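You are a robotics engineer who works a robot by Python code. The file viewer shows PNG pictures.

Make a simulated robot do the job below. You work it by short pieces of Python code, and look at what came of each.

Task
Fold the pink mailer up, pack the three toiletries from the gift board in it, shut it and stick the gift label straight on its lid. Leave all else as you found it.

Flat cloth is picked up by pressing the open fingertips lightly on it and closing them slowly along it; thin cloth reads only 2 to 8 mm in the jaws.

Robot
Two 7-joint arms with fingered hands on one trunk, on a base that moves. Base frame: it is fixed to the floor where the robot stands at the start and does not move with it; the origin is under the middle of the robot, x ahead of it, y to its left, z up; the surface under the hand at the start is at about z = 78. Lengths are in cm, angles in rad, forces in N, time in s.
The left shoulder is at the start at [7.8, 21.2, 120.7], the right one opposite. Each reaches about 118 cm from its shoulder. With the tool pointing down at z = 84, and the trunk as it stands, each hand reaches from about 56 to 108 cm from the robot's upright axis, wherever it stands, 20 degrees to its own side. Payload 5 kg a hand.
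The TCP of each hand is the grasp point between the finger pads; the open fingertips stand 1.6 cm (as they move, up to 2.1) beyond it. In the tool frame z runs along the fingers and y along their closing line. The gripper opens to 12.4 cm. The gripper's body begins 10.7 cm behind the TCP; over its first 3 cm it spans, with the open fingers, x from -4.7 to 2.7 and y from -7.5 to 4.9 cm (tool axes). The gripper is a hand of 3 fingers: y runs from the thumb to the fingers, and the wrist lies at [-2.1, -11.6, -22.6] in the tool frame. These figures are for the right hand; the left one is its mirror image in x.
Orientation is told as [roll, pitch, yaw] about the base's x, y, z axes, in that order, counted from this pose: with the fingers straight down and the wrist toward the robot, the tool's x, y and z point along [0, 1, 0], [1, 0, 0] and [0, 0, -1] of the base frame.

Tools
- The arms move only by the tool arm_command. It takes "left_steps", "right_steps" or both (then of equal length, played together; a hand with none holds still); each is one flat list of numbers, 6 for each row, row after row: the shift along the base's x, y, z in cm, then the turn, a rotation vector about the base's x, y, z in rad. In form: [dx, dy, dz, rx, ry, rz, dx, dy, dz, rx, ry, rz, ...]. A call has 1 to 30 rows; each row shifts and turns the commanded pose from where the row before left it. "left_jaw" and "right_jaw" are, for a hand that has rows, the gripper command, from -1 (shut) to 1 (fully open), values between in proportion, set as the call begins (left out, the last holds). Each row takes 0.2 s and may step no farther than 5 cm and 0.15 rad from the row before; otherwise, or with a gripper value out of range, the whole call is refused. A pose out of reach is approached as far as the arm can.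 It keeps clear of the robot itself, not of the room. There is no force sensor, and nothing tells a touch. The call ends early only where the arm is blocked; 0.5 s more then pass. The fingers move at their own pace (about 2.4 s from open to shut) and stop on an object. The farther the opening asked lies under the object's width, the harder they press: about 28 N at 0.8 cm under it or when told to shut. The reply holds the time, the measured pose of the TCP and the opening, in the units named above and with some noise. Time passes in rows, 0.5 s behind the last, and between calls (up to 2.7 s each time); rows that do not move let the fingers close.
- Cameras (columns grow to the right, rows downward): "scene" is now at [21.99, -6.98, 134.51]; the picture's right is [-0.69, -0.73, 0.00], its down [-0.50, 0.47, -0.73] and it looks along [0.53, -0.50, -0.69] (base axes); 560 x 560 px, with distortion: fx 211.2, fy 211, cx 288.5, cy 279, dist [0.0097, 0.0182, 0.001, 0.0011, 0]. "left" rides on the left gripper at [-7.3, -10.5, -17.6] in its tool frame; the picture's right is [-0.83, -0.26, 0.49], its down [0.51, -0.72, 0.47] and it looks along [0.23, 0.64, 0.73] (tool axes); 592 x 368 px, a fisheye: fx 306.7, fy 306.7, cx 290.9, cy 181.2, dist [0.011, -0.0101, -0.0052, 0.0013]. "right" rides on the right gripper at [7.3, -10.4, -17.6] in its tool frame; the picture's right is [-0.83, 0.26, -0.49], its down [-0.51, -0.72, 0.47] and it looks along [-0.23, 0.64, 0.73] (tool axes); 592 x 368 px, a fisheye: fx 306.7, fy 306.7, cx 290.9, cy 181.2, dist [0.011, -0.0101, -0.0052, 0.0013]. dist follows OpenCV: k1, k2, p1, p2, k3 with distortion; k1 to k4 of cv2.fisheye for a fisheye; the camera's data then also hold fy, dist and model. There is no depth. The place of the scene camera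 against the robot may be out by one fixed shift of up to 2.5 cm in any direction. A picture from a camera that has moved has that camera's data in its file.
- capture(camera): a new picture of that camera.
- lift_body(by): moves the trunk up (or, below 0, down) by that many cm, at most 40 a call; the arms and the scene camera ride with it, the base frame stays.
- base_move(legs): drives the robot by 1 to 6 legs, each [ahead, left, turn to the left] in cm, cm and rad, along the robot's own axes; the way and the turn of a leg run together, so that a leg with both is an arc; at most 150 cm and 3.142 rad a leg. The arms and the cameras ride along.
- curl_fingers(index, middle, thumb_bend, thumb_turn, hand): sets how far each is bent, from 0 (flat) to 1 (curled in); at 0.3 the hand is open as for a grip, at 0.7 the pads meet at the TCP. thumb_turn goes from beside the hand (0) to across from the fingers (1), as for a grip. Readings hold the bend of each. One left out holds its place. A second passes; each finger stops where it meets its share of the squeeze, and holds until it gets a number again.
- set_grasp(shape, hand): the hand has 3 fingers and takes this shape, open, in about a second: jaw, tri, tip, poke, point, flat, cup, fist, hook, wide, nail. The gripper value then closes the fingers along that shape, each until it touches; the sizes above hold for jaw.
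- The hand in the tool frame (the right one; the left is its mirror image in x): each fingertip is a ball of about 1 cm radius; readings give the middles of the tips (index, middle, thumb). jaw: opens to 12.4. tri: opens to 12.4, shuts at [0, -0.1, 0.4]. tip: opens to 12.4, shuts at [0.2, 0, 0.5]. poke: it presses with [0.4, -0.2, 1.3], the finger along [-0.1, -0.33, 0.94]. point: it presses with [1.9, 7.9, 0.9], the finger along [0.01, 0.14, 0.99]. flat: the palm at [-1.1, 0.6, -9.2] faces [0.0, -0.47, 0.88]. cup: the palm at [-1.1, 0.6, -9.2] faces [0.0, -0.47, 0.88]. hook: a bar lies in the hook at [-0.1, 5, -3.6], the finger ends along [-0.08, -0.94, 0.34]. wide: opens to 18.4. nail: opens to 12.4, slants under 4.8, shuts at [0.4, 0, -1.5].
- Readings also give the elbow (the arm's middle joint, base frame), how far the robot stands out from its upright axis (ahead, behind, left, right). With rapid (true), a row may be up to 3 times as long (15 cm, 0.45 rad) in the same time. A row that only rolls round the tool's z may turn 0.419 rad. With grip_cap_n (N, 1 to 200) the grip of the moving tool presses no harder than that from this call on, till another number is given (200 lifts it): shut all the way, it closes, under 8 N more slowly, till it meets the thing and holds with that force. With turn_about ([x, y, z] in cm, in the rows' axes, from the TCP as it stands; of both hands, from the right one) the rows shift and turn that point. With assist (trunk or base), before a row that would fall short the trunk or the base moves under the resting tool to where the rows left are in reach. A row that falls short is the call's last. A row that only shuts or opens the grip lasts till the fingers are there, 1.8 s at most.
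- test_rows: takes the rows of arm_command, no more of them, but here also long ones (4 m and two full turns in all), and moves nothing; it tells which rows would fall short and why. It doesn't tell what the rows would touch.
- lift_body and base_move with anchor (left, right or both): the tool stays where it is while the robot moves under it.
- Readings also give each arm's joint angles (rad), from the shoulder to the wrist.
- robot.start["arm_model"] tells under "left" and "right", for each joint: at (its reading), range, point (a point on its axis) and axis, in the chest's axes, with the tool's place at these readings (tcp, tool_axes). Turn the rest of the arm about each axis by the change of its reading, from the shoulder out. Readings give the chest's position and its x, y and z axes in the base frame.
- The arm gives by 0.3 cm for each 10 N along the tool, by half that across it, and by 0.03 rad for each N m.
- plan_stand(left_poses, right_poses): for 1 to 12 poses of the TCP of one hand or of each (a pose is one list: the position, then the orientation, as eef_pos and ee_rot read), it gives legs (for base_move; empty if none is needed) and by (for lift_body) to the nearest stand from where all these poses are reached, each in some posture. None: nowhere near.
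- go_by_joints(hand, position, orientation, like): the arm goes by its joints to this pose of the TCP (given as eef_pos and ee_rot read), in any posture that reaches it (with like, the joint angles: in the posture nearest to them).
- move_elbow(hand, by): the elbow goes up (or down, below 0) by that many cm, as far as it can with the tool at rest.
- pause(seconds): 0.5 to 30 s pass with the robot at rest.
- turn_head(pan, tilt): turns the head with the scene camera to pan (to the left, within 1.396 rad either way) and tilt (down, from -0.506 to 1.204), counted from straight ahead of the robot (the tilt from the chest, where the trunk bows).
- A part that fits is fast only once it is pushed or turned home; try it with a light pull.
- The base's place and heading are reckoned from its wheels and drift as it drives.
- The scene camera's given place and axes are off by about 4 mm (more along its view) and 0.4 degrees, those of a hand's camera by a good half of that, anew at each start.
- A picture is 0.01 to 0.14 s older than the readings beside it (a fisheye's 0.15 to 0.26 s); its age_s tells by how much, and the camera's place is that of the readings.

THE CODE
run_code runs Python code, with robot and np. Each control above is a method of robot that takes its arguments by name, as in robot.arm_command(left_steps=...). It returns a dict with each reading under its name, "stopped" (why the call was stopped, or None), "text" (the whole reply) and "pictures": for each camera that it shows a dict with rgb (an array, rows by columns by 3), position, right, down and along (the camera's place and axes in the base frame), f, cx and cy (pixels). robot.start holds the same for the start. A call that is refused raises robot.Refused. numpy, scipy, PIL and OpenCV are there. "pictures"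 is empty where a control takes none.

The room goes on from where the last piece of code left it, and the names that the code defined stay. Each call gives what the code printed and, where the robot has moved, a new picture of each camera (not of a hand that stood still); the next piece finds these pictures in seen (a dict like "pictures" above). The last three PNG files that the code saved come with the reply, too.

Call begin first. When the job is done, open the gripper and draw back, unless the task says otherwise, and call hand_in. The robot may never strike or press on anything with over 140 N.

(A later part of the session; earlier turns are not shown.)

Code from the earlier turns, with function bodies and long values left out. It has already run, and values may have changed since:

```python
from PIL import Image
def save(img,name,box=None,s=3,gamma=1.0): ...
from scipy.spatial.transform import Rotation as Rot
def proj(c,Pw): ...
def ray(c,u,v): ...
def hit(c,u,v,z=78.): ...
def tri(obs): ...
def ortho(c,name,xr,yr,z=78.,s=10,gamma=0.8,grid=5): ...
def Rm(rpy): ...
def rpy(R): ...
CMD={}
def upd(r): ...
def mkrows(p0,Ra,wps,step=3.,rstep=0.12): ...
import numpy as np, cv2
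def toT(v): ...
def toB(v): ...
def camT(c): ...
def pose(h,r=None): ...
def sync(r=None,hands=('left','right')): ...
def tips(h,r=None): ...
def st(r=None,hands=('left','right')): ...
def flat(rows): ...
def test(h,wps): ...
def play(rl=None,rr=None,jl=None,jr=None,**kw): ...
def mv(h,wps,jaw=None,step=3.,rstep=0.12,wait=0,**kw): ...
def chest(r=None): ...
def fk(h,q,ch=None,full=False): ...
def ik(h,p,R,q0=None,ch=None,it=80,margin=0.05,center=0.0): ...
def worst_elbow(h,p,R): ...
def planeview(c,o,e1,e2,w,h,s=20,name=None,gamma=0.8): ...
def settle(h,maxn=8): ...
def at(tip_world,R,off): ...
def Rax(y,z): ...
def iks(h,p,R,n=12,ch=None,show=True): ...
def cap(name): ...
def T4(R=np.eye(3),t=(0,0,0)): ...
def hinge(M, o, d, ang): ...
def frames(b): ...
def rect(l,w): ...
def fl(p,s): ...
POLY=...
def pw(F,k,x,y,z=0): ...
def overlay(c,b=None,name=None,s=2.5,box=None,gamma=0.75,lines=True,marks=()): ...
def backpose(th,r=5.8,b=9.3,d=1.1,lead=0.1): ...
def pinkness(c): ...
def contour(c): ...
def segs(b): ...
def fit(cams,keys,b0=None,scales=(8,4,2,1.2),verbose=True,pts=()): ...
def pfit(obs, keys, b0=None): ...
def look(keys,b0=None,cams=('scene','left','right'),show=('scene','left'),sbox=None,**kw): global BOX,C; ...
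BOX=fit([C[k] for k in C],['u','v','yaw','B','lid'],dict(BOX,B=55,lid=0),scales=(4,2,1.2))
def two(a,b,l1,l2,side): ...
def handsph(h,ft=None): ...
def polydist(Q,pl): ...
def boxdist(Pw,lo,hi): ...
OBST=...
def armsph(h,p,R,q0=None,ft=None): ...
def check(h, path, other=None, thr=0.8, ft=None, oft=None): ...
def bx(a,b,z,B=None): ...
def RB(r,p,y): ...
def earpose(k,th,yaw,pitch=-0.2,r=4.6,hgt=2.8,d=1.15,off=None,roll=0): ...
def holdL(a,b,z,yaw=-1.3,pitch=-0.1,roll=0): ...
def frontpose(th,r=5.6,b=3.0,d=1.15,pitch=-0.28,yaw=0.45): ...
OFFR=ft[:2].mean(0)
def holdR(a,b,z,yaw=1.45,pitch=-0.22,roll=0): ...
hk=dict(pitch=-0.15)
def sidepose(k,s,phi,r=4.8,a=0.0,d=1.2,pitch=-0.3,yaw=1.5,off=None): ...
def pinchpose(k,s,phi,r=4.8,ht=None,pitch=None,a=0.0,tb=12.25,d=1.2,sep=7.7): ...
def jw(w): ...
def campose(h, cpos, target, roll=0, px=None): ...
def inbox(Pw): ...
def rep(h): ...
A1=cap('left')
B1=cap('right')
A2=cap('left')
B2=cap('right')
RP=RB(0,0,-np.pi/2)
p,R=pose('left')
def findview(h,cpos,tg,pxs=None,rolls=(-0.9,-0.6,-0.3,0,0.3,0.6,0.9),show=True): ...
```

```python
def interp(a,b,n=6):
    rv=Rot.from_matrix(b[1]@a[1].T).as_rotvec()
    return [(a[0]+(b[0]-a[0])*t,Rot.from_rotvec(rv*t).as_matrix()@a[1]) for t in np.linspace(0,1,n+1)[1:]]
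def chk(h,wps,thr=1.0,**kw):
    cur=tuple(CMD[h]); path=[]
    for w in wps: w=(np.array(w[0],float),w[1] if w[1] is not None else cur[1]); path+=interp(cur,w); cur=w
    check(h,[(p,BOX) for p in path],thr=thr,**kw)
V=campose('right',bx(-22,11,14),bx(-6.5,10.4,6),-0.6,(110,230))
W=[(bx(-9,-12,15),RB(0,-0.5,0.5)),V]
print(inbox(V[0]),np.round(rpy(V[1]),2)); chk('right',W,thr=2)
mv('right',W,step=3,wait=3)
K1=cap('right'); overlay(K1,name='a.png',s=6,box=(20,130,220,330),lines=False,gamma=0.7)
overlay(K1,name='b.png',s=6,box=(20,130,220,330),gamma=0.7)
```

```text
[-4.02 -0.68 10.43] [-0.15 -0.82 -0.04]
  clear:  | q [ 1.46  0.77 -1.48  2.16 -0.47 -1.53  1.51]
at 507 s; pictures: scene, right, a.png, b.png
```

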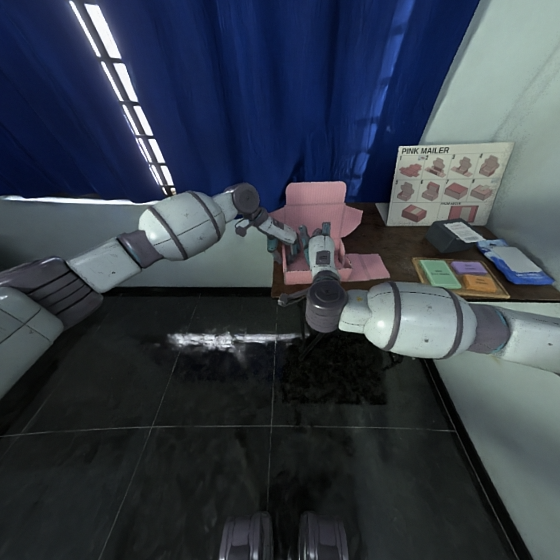

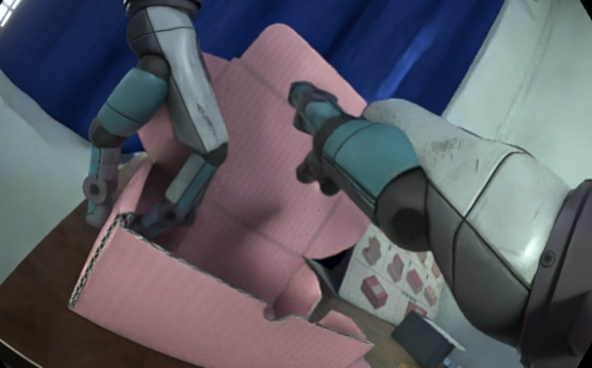

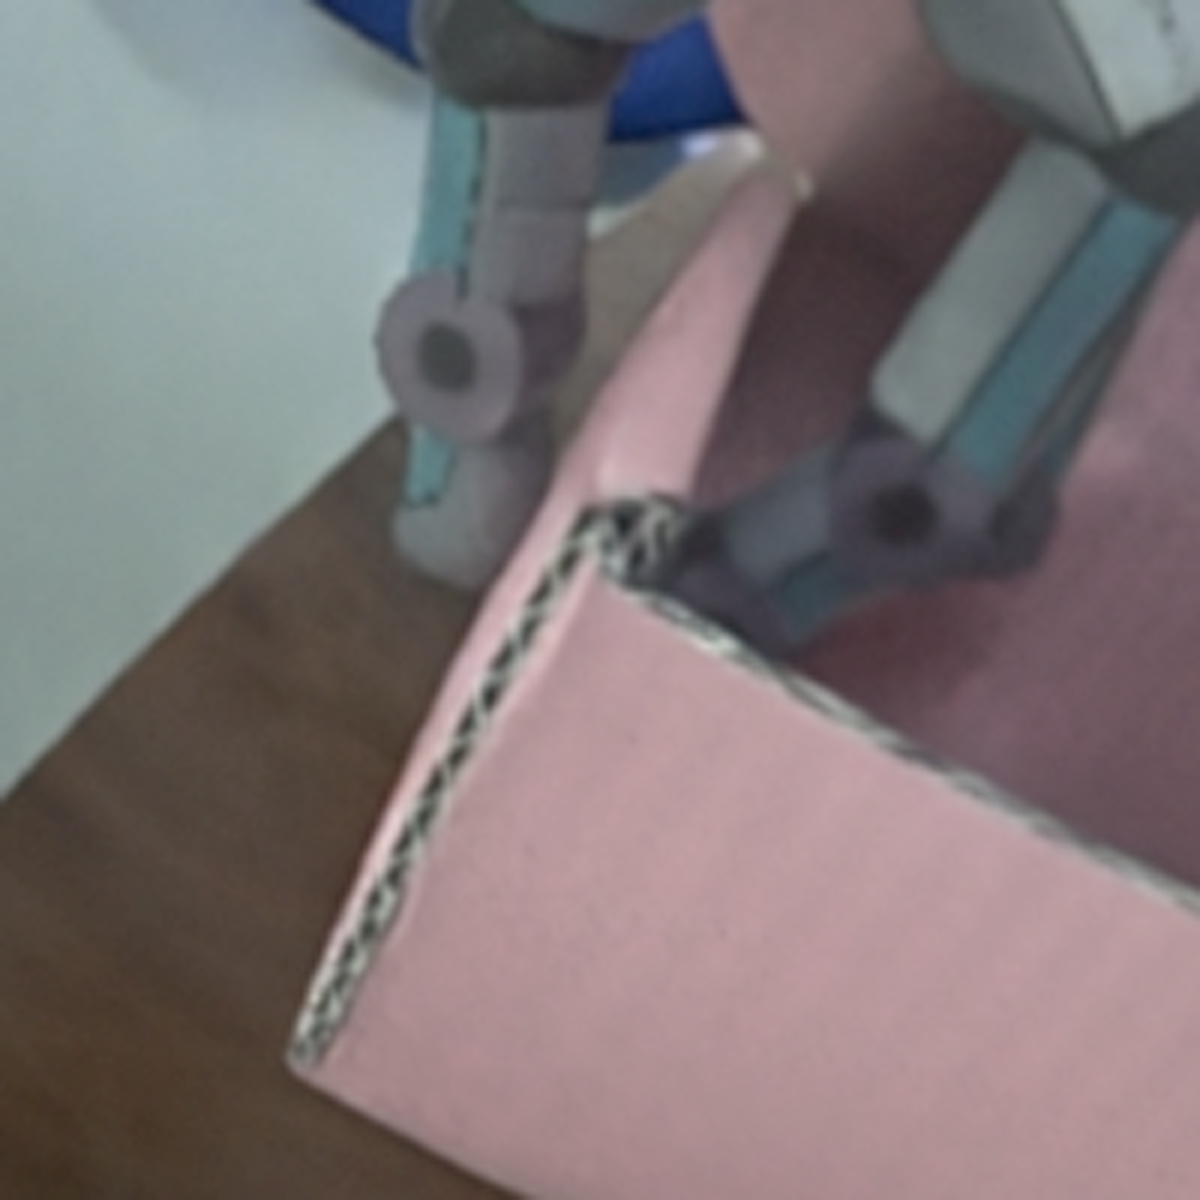

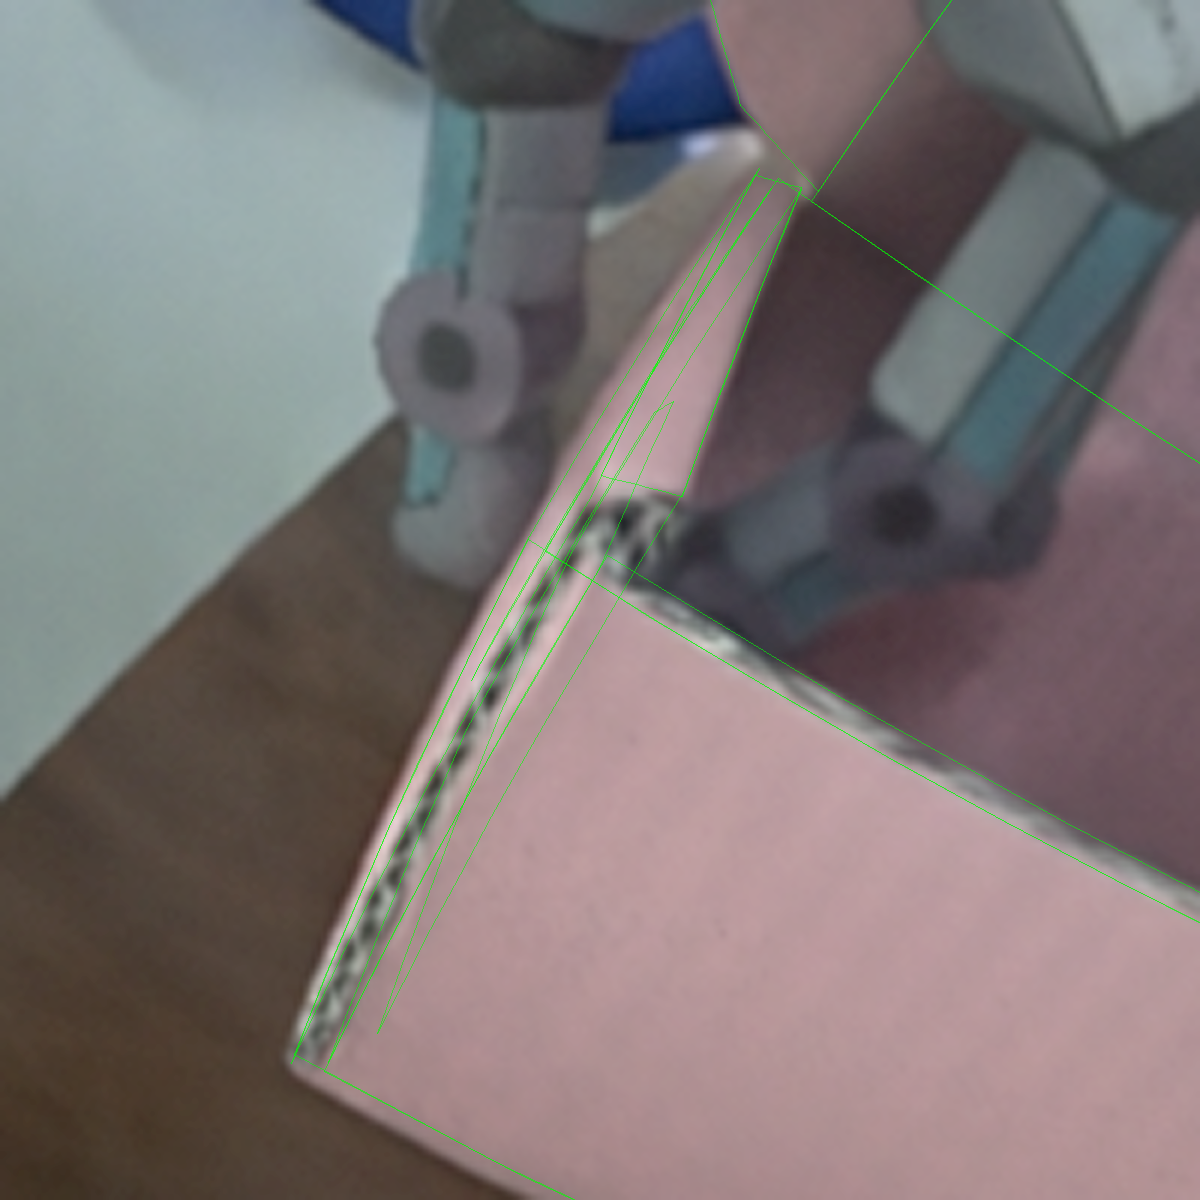

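```python
rk=dict(pitch=-0.2,yaw=1.2)
W=[holdR(-9,2,14,pitch=-0.4,yaw=0.7),holdR(-4.2,10.2,11.5,**rk),holdR(-4.2,10.2,9.4,**rk)]
chk('right',W+[holdR(-4.2,10.2,8.4,**rk)],thr=1.2)
mv('right',W,step=2.5,wait=1); rep('right')
ims=[overlay(cap('left'),s=4,box=(290,70,450,230),lines=False,gamma=0.8)]
for z in (8.8,8.4,8.0,7.6):
    mv('right',[holdR(-4.2,10.2,z,**rk)],step=0.3,wait=1); print(z,end=' '); rep('right')
rep('left')
ims.append(overlay(cap('left'),s=4,box=(290,70,450,230),lines=False,gamma=0.8))
Image.fromarray(np.hstack(ims)).save('a.png')
```

```text
clear: midtip/rL -0.4@23, midtip/iL -0.4@23, idxtip/rL -0.2@23, idxtip/iL -0.2@23, idxtip/sL -0.1@23, idxtip/eFL 0.1@23, midtip/eFL 0.2@23, midtip/sL 0.2@23, idx/rL 0.7@23, idx/iL 0.7@23, mid/other 0.9@12, mid/rL 0.9@23, mid/iL 0.9@23, idx/sL 1.1@23 | q [ 2.16  0.85 -2.    1.84  2.04 -0.42 -0.67]
6.04 [[-5.51, 10.7, 9.38], [-3.0, 10.07, 9.39], [-9.82, 11.09, 15.53]] [-0.09  0.13  0.09] [-0.006 -0.001  0.003]
8.8 6.04 [[-5.44, 10.59, 8.75], [-2.93, 9.95, 8.76], [-9.77, 10.96, 14.88]] [-0.02  0.02  0.02] [-0.001 -0.005  0.001]
8.4 6.04 [[-5.34, 10.79, 8.76], [-2.99, 10.18, 8.84], [-9.7, 11.11, 14.87]] [0.08 0.24 0.37] [ 0.007 -0.01   0.002]
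8.0 6.04 [[-5.18, 10.6, 8.79], [-2.89, 10.01, 8.84], [-9.6, 10.89, 14.87]] [0.19 0.09 0.71] [ 0.019 -0.019 -0.008]
7.6 6.04 [[-5.27, 10.74, 8.73], [-3.02, 10.24, 8.64], [-9.77, 10.95, 14.74]] [0.12 0.22 0.95] [ 0.031 -0.031 -0.006]
1.2 [[1.56, 9.51, 1.97], [3.95, 9.56, 2.08], [2.39, 11.84, 2.18]] [-0.13  0.08 -0.04] [ 0.002 -0.003 -0.004]
at 514 s; pictures: scene, right, a.png
```

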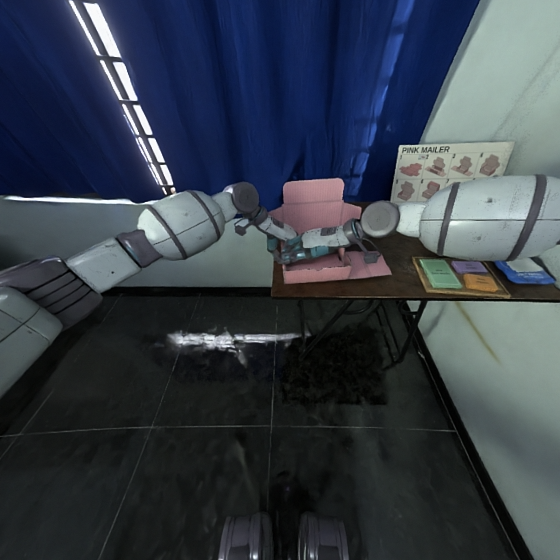

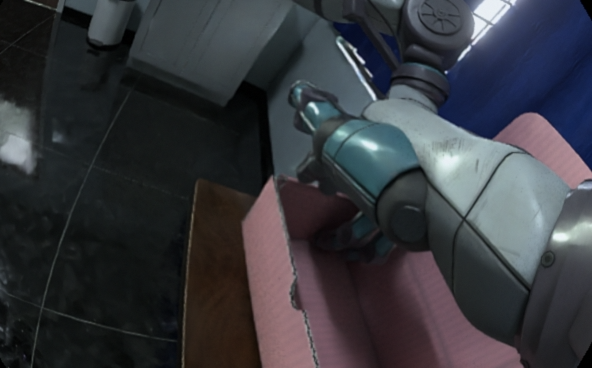

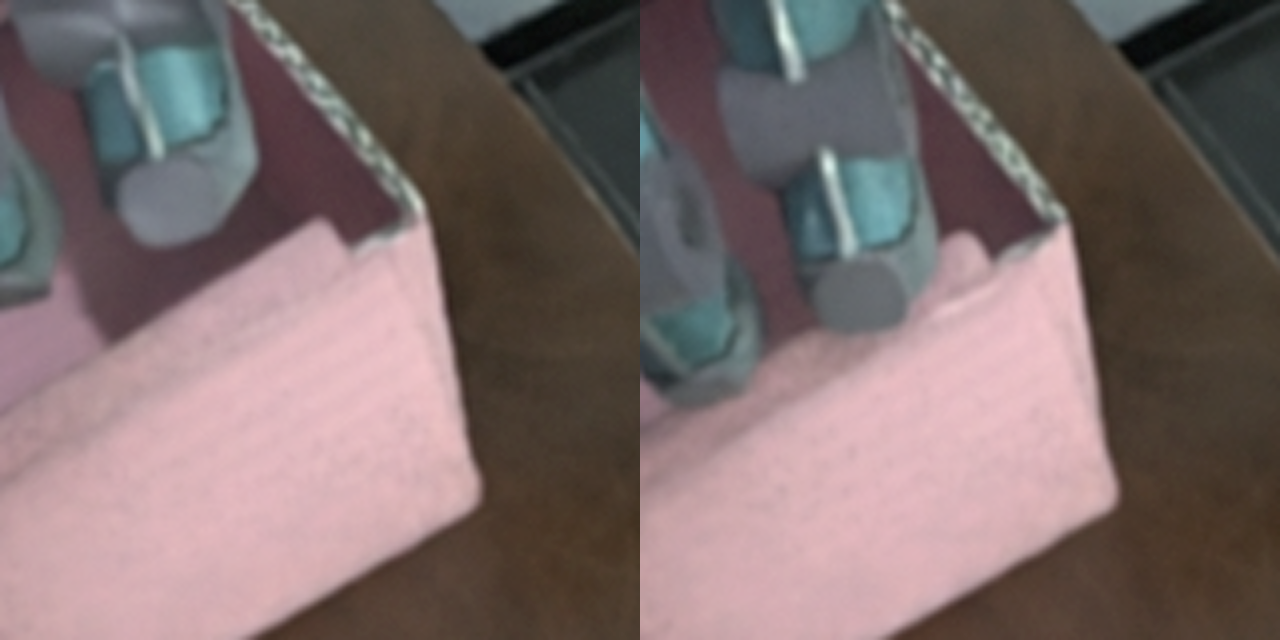

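```python
mv('left',[],jaw=-1,wait=5,grip_cap_n=8); rep('left'); rep('right')
ims.append(overlay(cap('left'),s=4,box=(290,70,450,230),lines=False,gamma=0.8))
mv('right',[holdR(-4.2,10.2,7.2,**rk)],step=0.3,wait=2); rep('right'); rep('left')
ims.append(overlay(cap('left'),s=4,box=(290,70,450,230),lines=False,gamma=0.8))
Image.fromarray(np.vstack([np.hstack(ims[:2]),np.hstack(ims[2:])])).save('a.png')
overlay(cap('right'),name='b.png',s=6,box=(220,150,400,300),lines=False,gamma=0.55);
```

```text
1.12 [[1.54, 9.39, 1.71], [4.04, 9.41, 1.9], [2.38, 12.02, 1.83]] [-0.14 -0.01 -0.17] [ 0.002 -0.004 -0.004]
6.03 [[-5.14, 10.79, 8.65], [-2.77, 10.0, 8.78], [-9.64, 10.99, 14.59]] [0.19 0.23 0.81] [ 0.026 -0.025 -0.007]
6.06 [[-5.1, 10.69, 8.63], [-2.86, 9.95, 8.79], [-9.75, 10.9, 14.57]] [0.18 0.22 1.15] [ 0.036 -0.033 -0.002]
1.11 [[1.52, 9.39, 1.71], [4.02, 9.42, 1.9], [2.36, 12.02, 1.83]] [-0.16 -0.01 -0.17] [ 0.002 -0.004 -0.004]
at 517 s; pictures: scene, right, a.png, b.png
```

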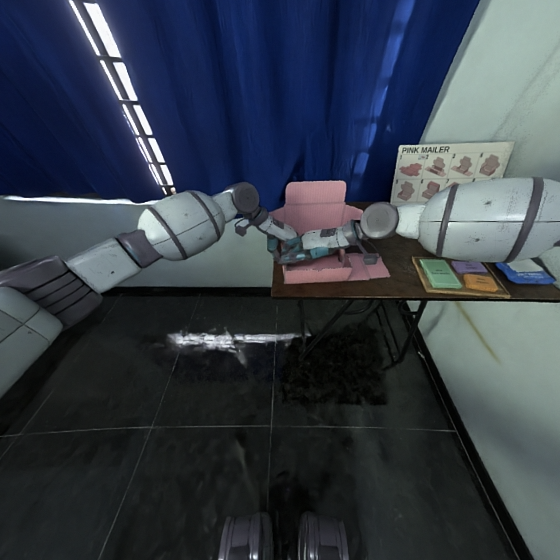

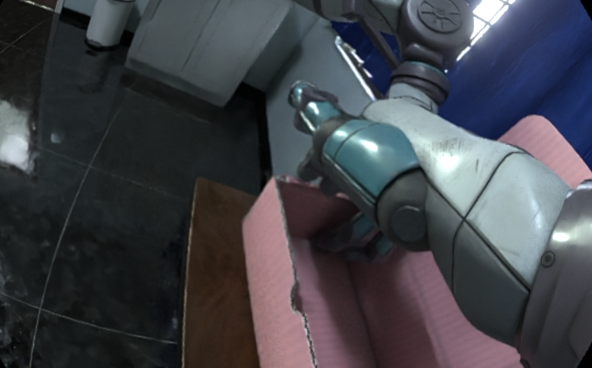

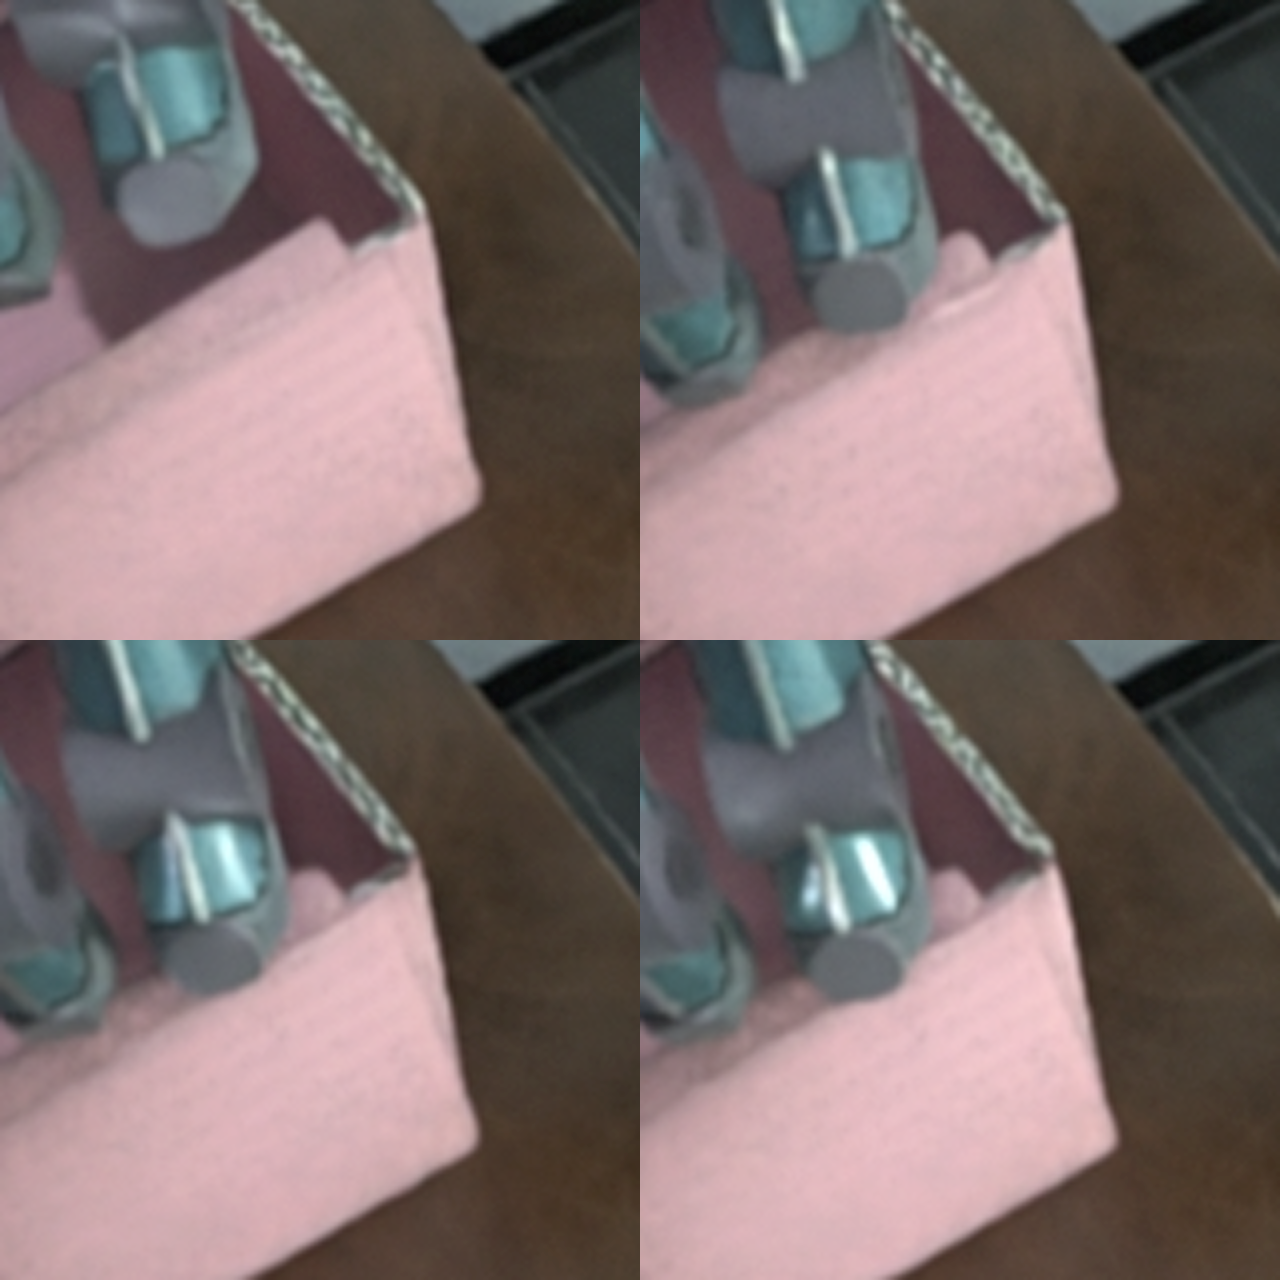

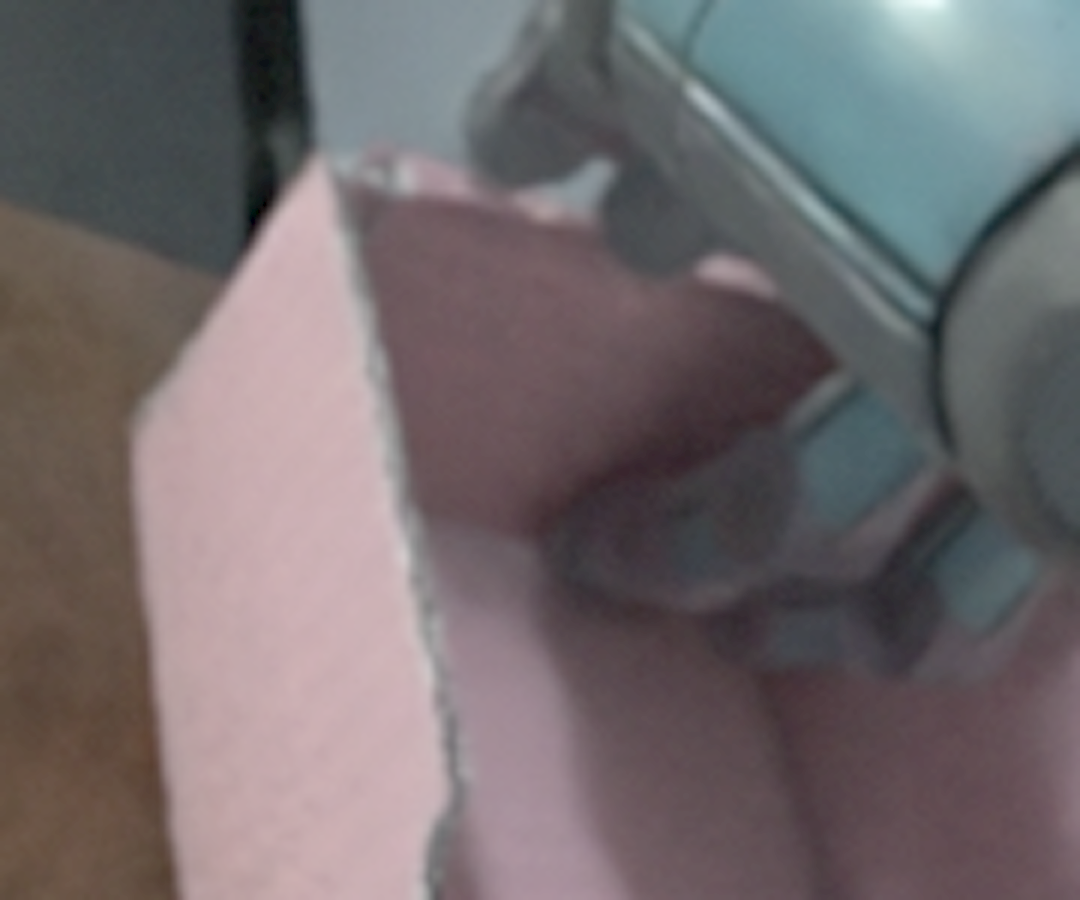

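```python
mv('right',[holdR(-4.2,10.2,9.6,**rk)],step=0.6)
mv('right',[holdR(-4.2,9,12,**rk),holdR(-3,-8,13,pitch=-0.15,yaw=1.1)],step=2.5)
mv('left',[],jaw=jw(4.0),wait=6,grip_cap_n=200); rep('left')
look(['u','v','yaw','F','B'],dict(sL=90,rL=90,iL=90),scales=(3,2,1.2),show=('right','left'))
overlay(C['right'],name='a.png',s=5,box=(140,30,380,230),lines=False,gamma=0.6);
```

```text
3.99 [[1.37, 7.79, 1.81], [3.83, 7.76, 1.87], [2.22, 13.81, 1.93]] [-0.27 -0.07 -0.09] [ 0.003 -0.002 -0.   ]
{'u': 57.62, 'v': 1.32, 'yaw': 0.071, 'F': 85.11, 'B': 84.43} n 1138 med 0.76
at 524 s; pictures: scene, right, left, b.png, a.png
```

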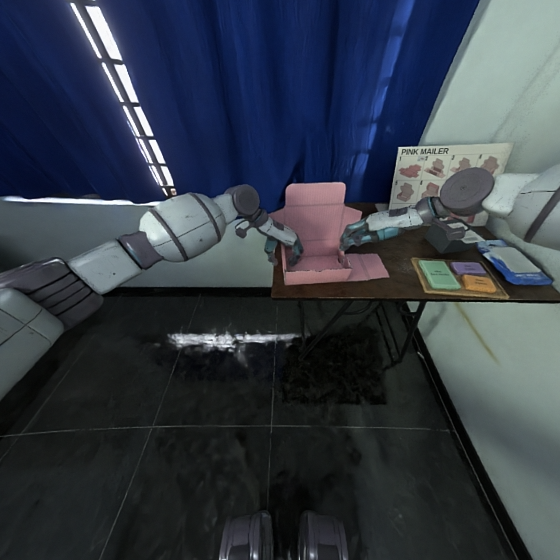

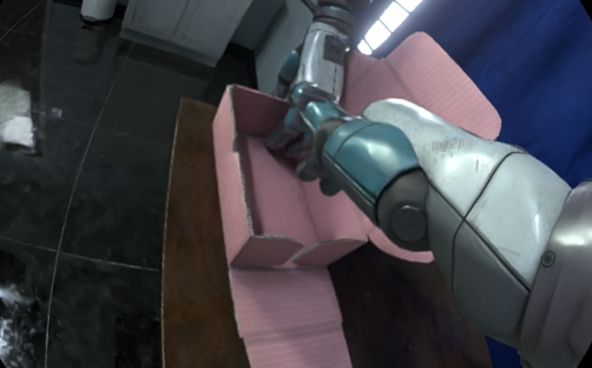

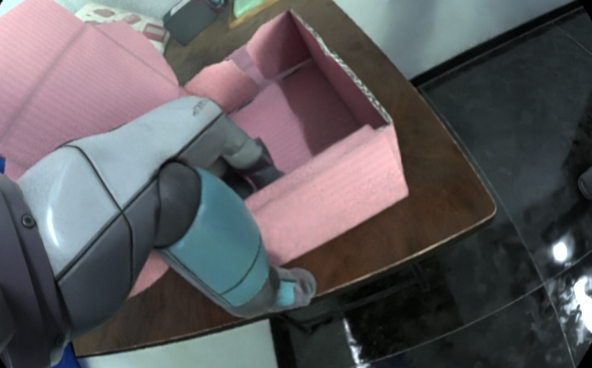

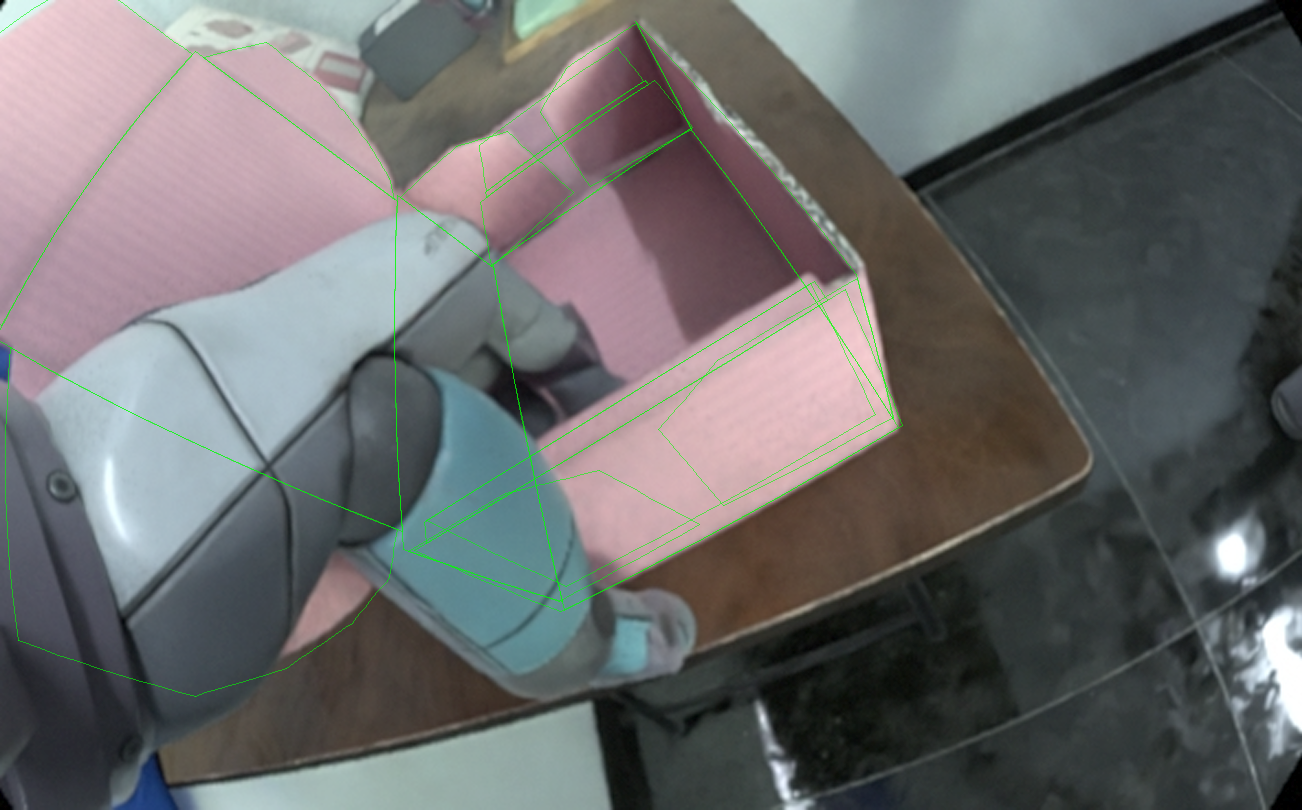

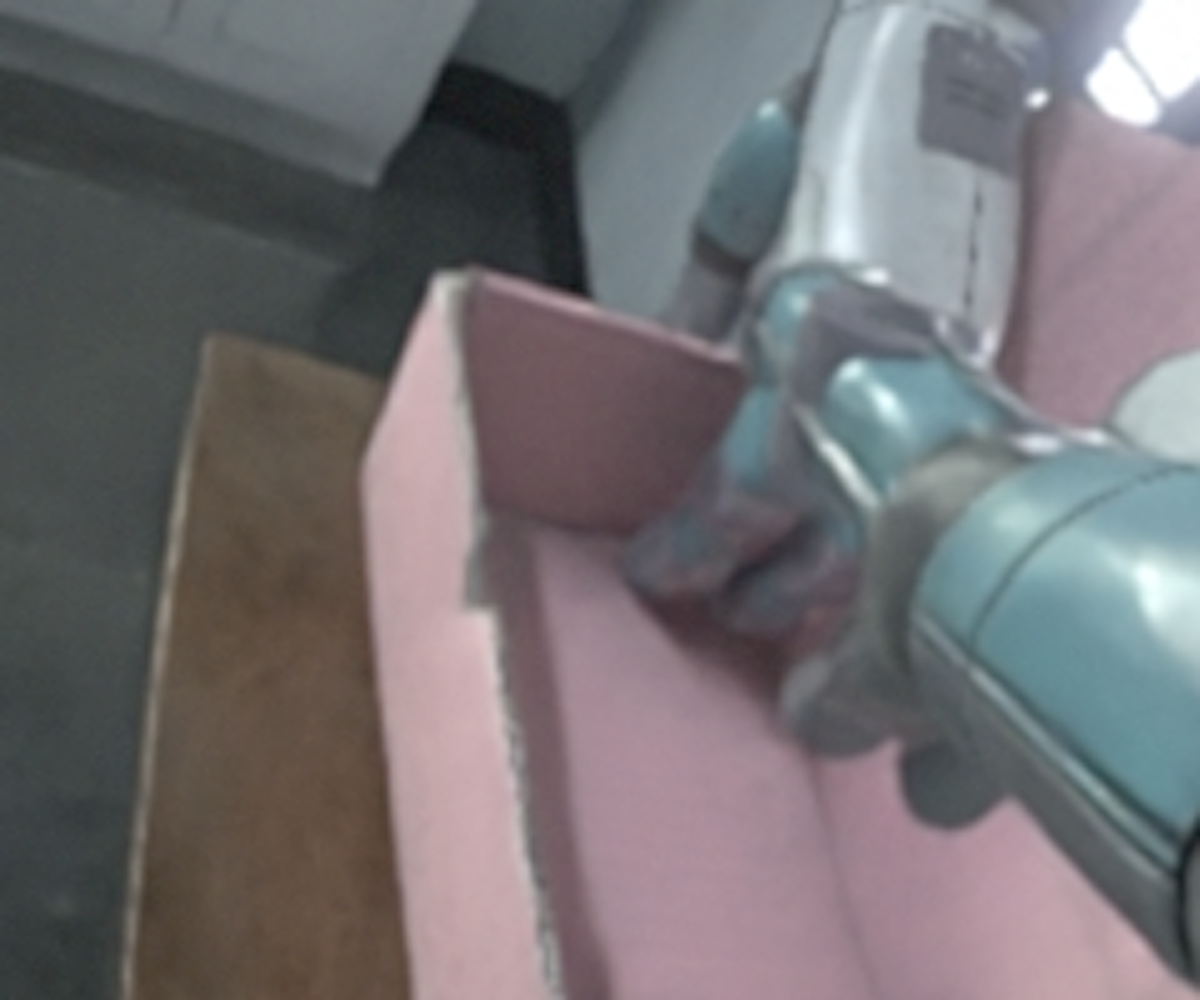

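```python
BOX.update(F=86,B=85)
mv('right',[at(bx(0,-24,12),RB(0,-0.15,1.45),OFFR)],step=3)
upd(robot.curl_fingers(index=0.0,middle=1.0,hand='right')); settle('right'); ft=settle('right'); PTR=ft[0].copy(); print(ft)
mv('right',[at(bx(-1,-29.5,7),RB(0,-0.15,1.45),PTR),at(bx(-1,-29.5,1.6),RB(0,-0.15,1.45),PTR)],step=2)
chk('right',[at(bx(-1,-29.5,1.6),RB(0,-0.15,1.45),PTR)],thr=2)
RP=RB(0,0,-np.pi/2)
mv('left',[(bx(0.5,10.5,3.6),RP)],step=1)
mv('left',[],jaw=-1,wait=6,grip_cap_n=200); rep('left')
def about(ps,pt,rv):
    Q=Rot.from_rotvec(rv).as_matrix(); return (pt+Q@(ps[0]-pt),Q@ps[1])
g0=tuple(CMD['left']); ax=frames(BOX)['base'][:3,0]; piv=bx(0,10.9,-0.1)
mv('left',[about(g0,piv+np.array([0,0,-0.0]),-ax*t) for t in (0.06,0.12,0.17)],step=0.5,rstep=0.03,wait=2); rep('left')
look([],show=('scene','right'))
```

```text
[[ 1.67 11.78 -2.98]
 [-1.4  -0.95 -6.98]
 [ 5.06  6.98 -5.83]]
  clear: mid/board -1.3@0, thb/board -0.9@0, thbtip/board -0.2@0, mid/table 0.6@5, wrist/disp 0.6@0, idxtip/table 0.7@0, palm/disp 1.1@5, idx/table 1.7@0, idx/board 1.8@5 | q [ 1.77  0.82 -1.63  0.63  2.47 -1.45 -1.93]
0.45 [[-0.77, 9.53, 3.07], [1.78, 9.52, 3.13], [0.13, 11.88, 3.28]] [-0.34  0.03  0.  ] [ 0.002 -0.002  0.001]
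0.48 [[-0.58, 10.08, 3.35], [2.02, 9.94, 3.49], [0.31, 12.33, 3.13]] [-0.15  0.04  0.1 ] [ 0.004 -0.003  0.001]
at 542 s; pictures: scene, right, left, a.png, b.png
```

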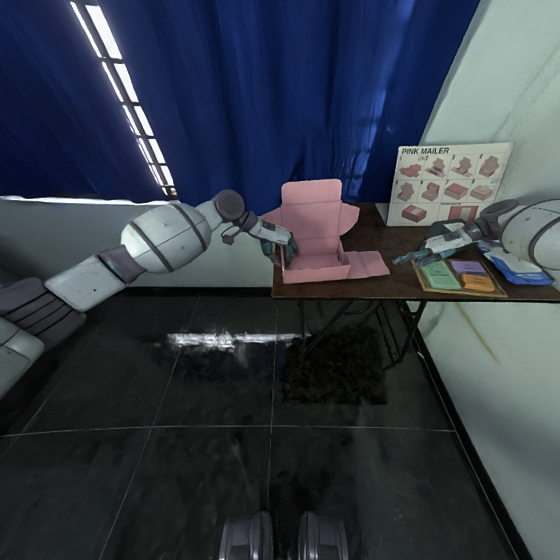

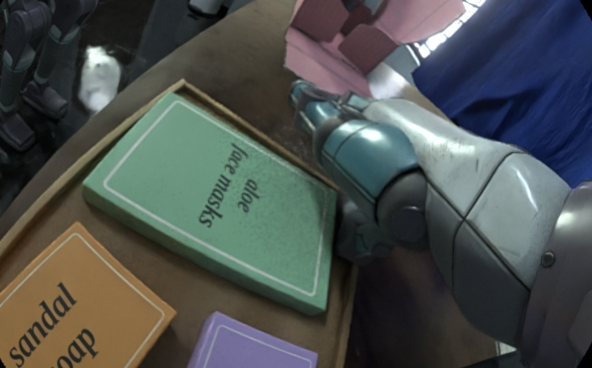

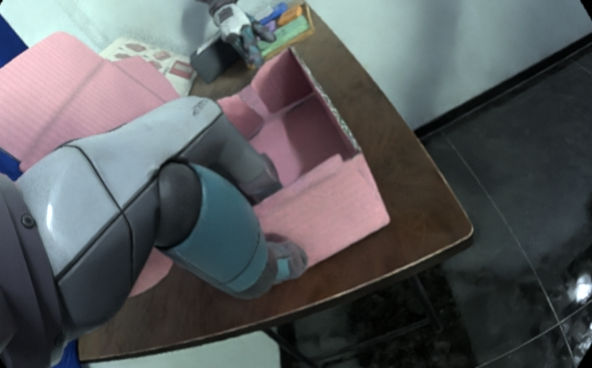

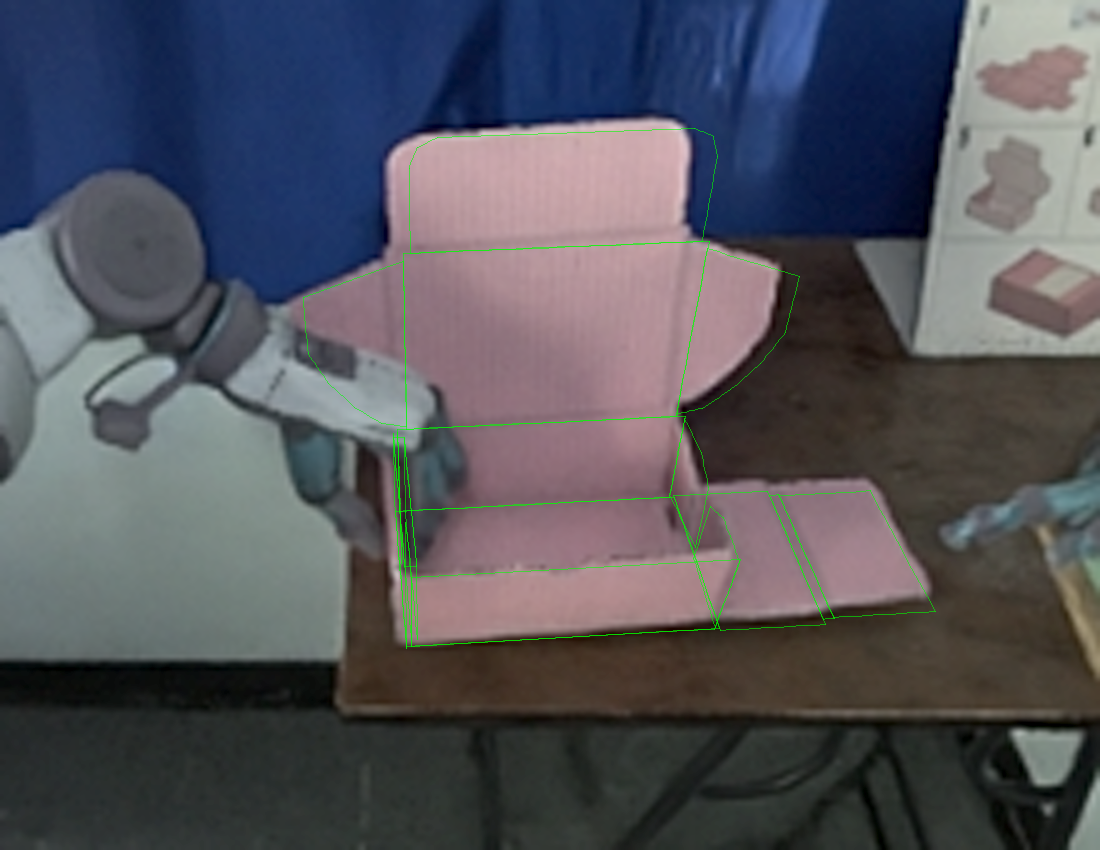

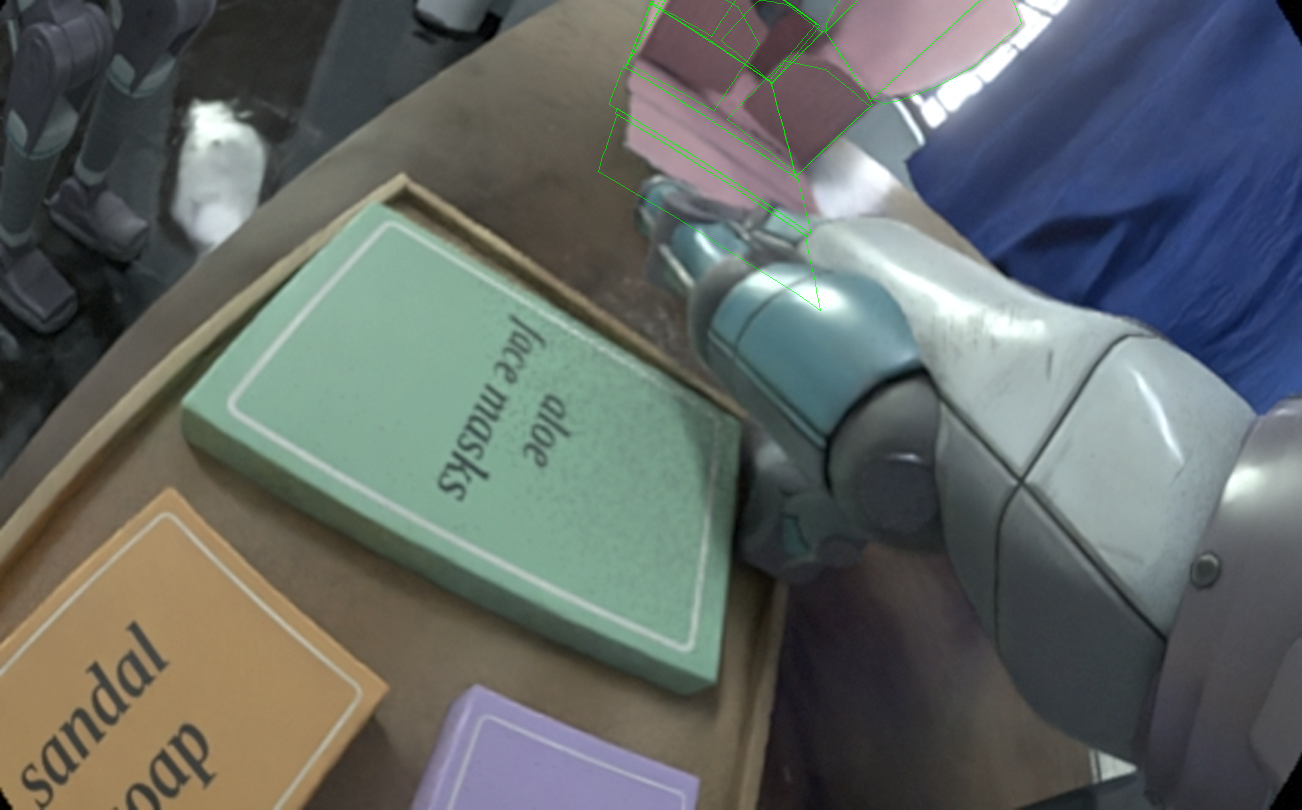

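```python
mv('right',[at(bx(-1,-28.0,2.0),RB(0,-0.1,1.45),PTR)],step=1)
g1=tuple(CMD['left'])
mv('left',[(g1[0]+frames(BOX)['base'][:3,1]*t*1.2,Rot.from_rotvec(-ax*t).as_matrix()@g1[1]) for t in (0.1,0.2,0.28)],step=0.5,rstep=0.04,wait=2); rep('left')
look([],show=('scene','right'))
check('left',[(pose('left'),BOX)],thr=1.0)
```

```text
0.51 [[-0.64, 10.17, 3.72], [1.82, 10.07, 3.91], [0.25, 12.28, 2.89]] [-0.19 -0.15  0.15] [0.006 0.001 0.003]
  clear: mid/rL -1.3@0, idx/sL -1.2@0, idx/eFL -1.1@0, idx/rL -1.1@0, mid/eBL -1.0@0, mid/sL -1.0@0, mid/iL -1.0@0, midtip/iL -1.0@0, idxtip/eFL -0.9@0, idxtip/iL -0.9@0, idx/iL -0.8@0, midtip/eBL -0.6@0, idxtip/sL -0.5@0, midtip/sL -0.4@0, idx/eBL 0.3@0, idxtip/eBL 0.4@0, thbtip/sL 0.4@0, thbtip/eBL 0.6@0, thbtip/eFL 1.0@0 | q [ 1.38  0.6  -0.95  1.46  1.9  -0.99 -1.1 ]
at 546 s; pictures: scene, right, left, a.png, b.png
```

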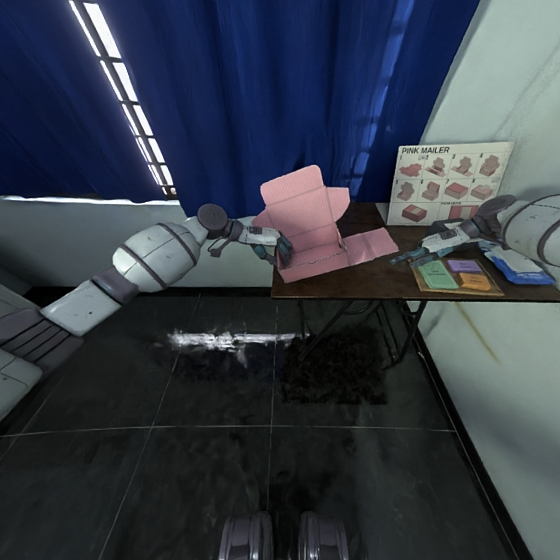

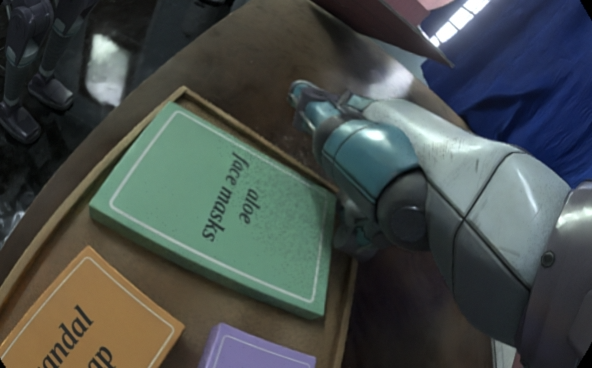

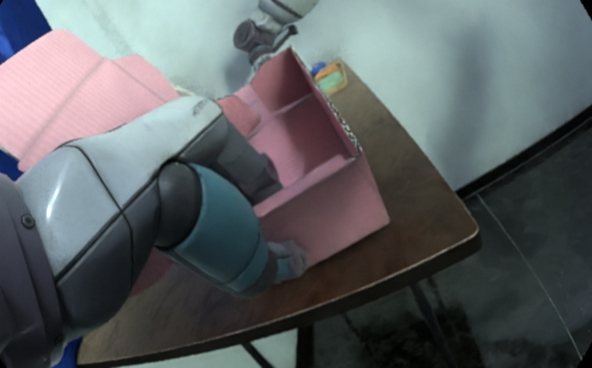

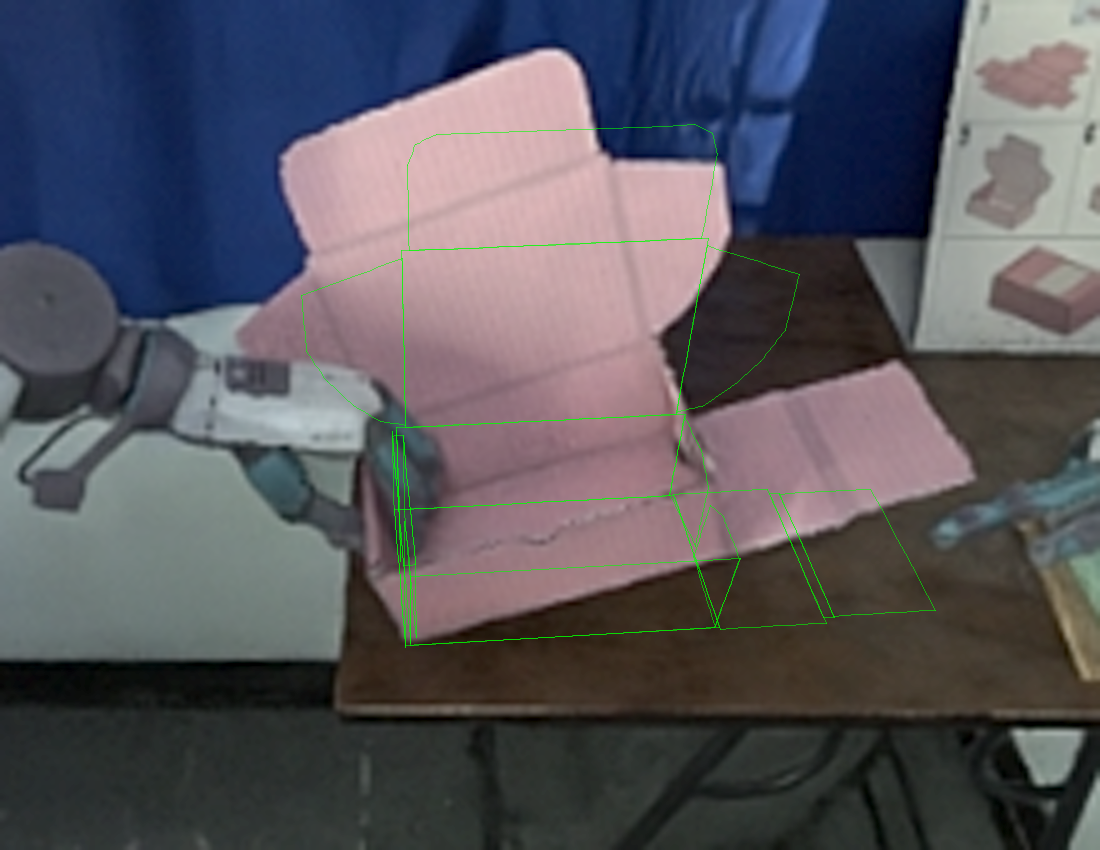

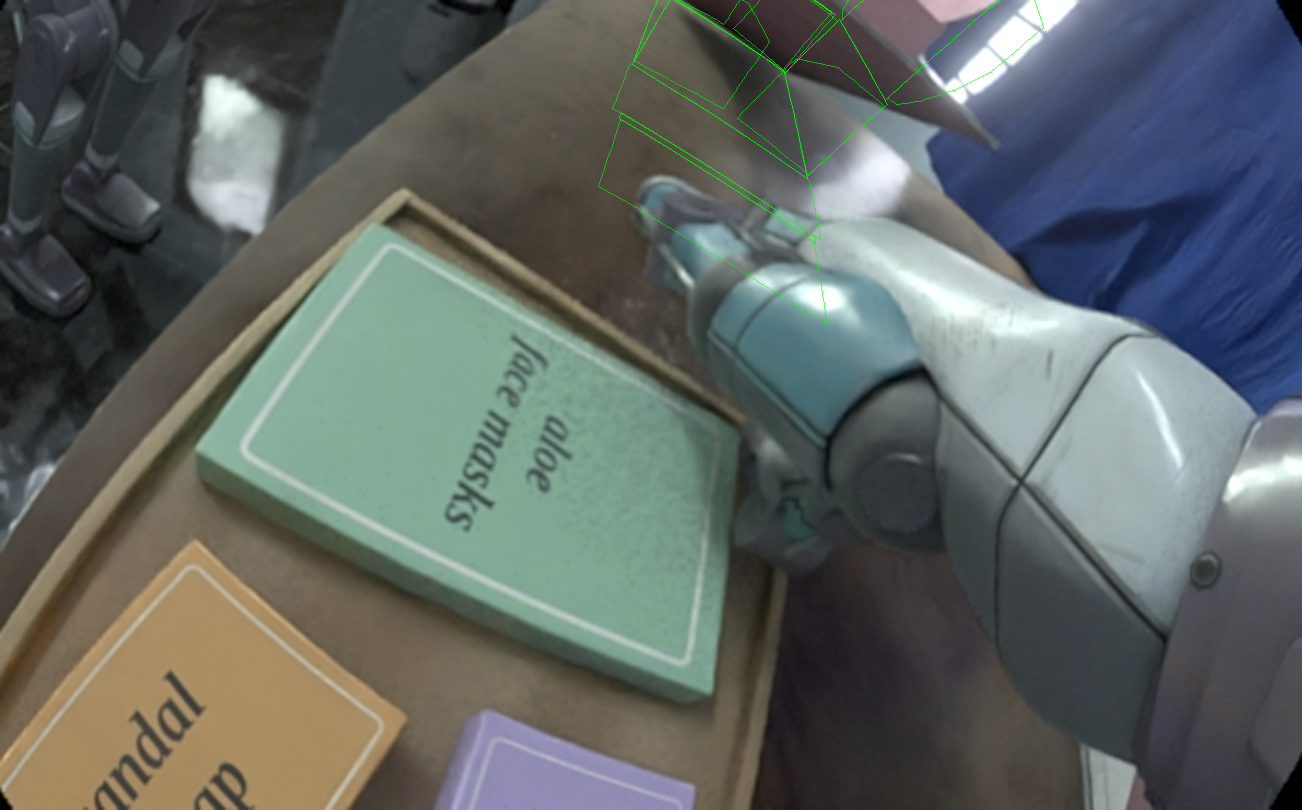

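```python
RS=RB(0,-0.25,1.45)
W=[at(bx(-1,-24,3.2),RB(0,-0.2,1.45),PTR),at(bx(-1,-22.6,3.3),RS,PTR)]
OBST['board']=([45,-61,78],[63,-34.3,80.8])
chk('right',W,thr=1.0)
mv('right',W,step=1)
mv('left',[g1,g0],step=0.5,rstep=0.04,wait=2); rep('left'); rep('right')
look([],show=('scene','right'))
```

```text
clear: mid/board -1.1@0 | q [ 1.75  0.88 -1.59  0.85  2.52 -1.34 -1.84]
0.59 [[-0.82, 9.49, 3.3], [1.66, 9.42, 3.42], [0.16, 11.73, 3.48]] [-0.34 -0.11  0.19] [-0.001  0.001  0.002]
4.95 [[-0.97, -22.81, 2.8], [0.35, -36.13, 4.15], [-4.93, -27.49, 4.95]] [ 0.05 -0.02  0.09] [-0.004  0.002 -0.003]
at 551 s; pictures: scene, right, left, a.png, b.png
```

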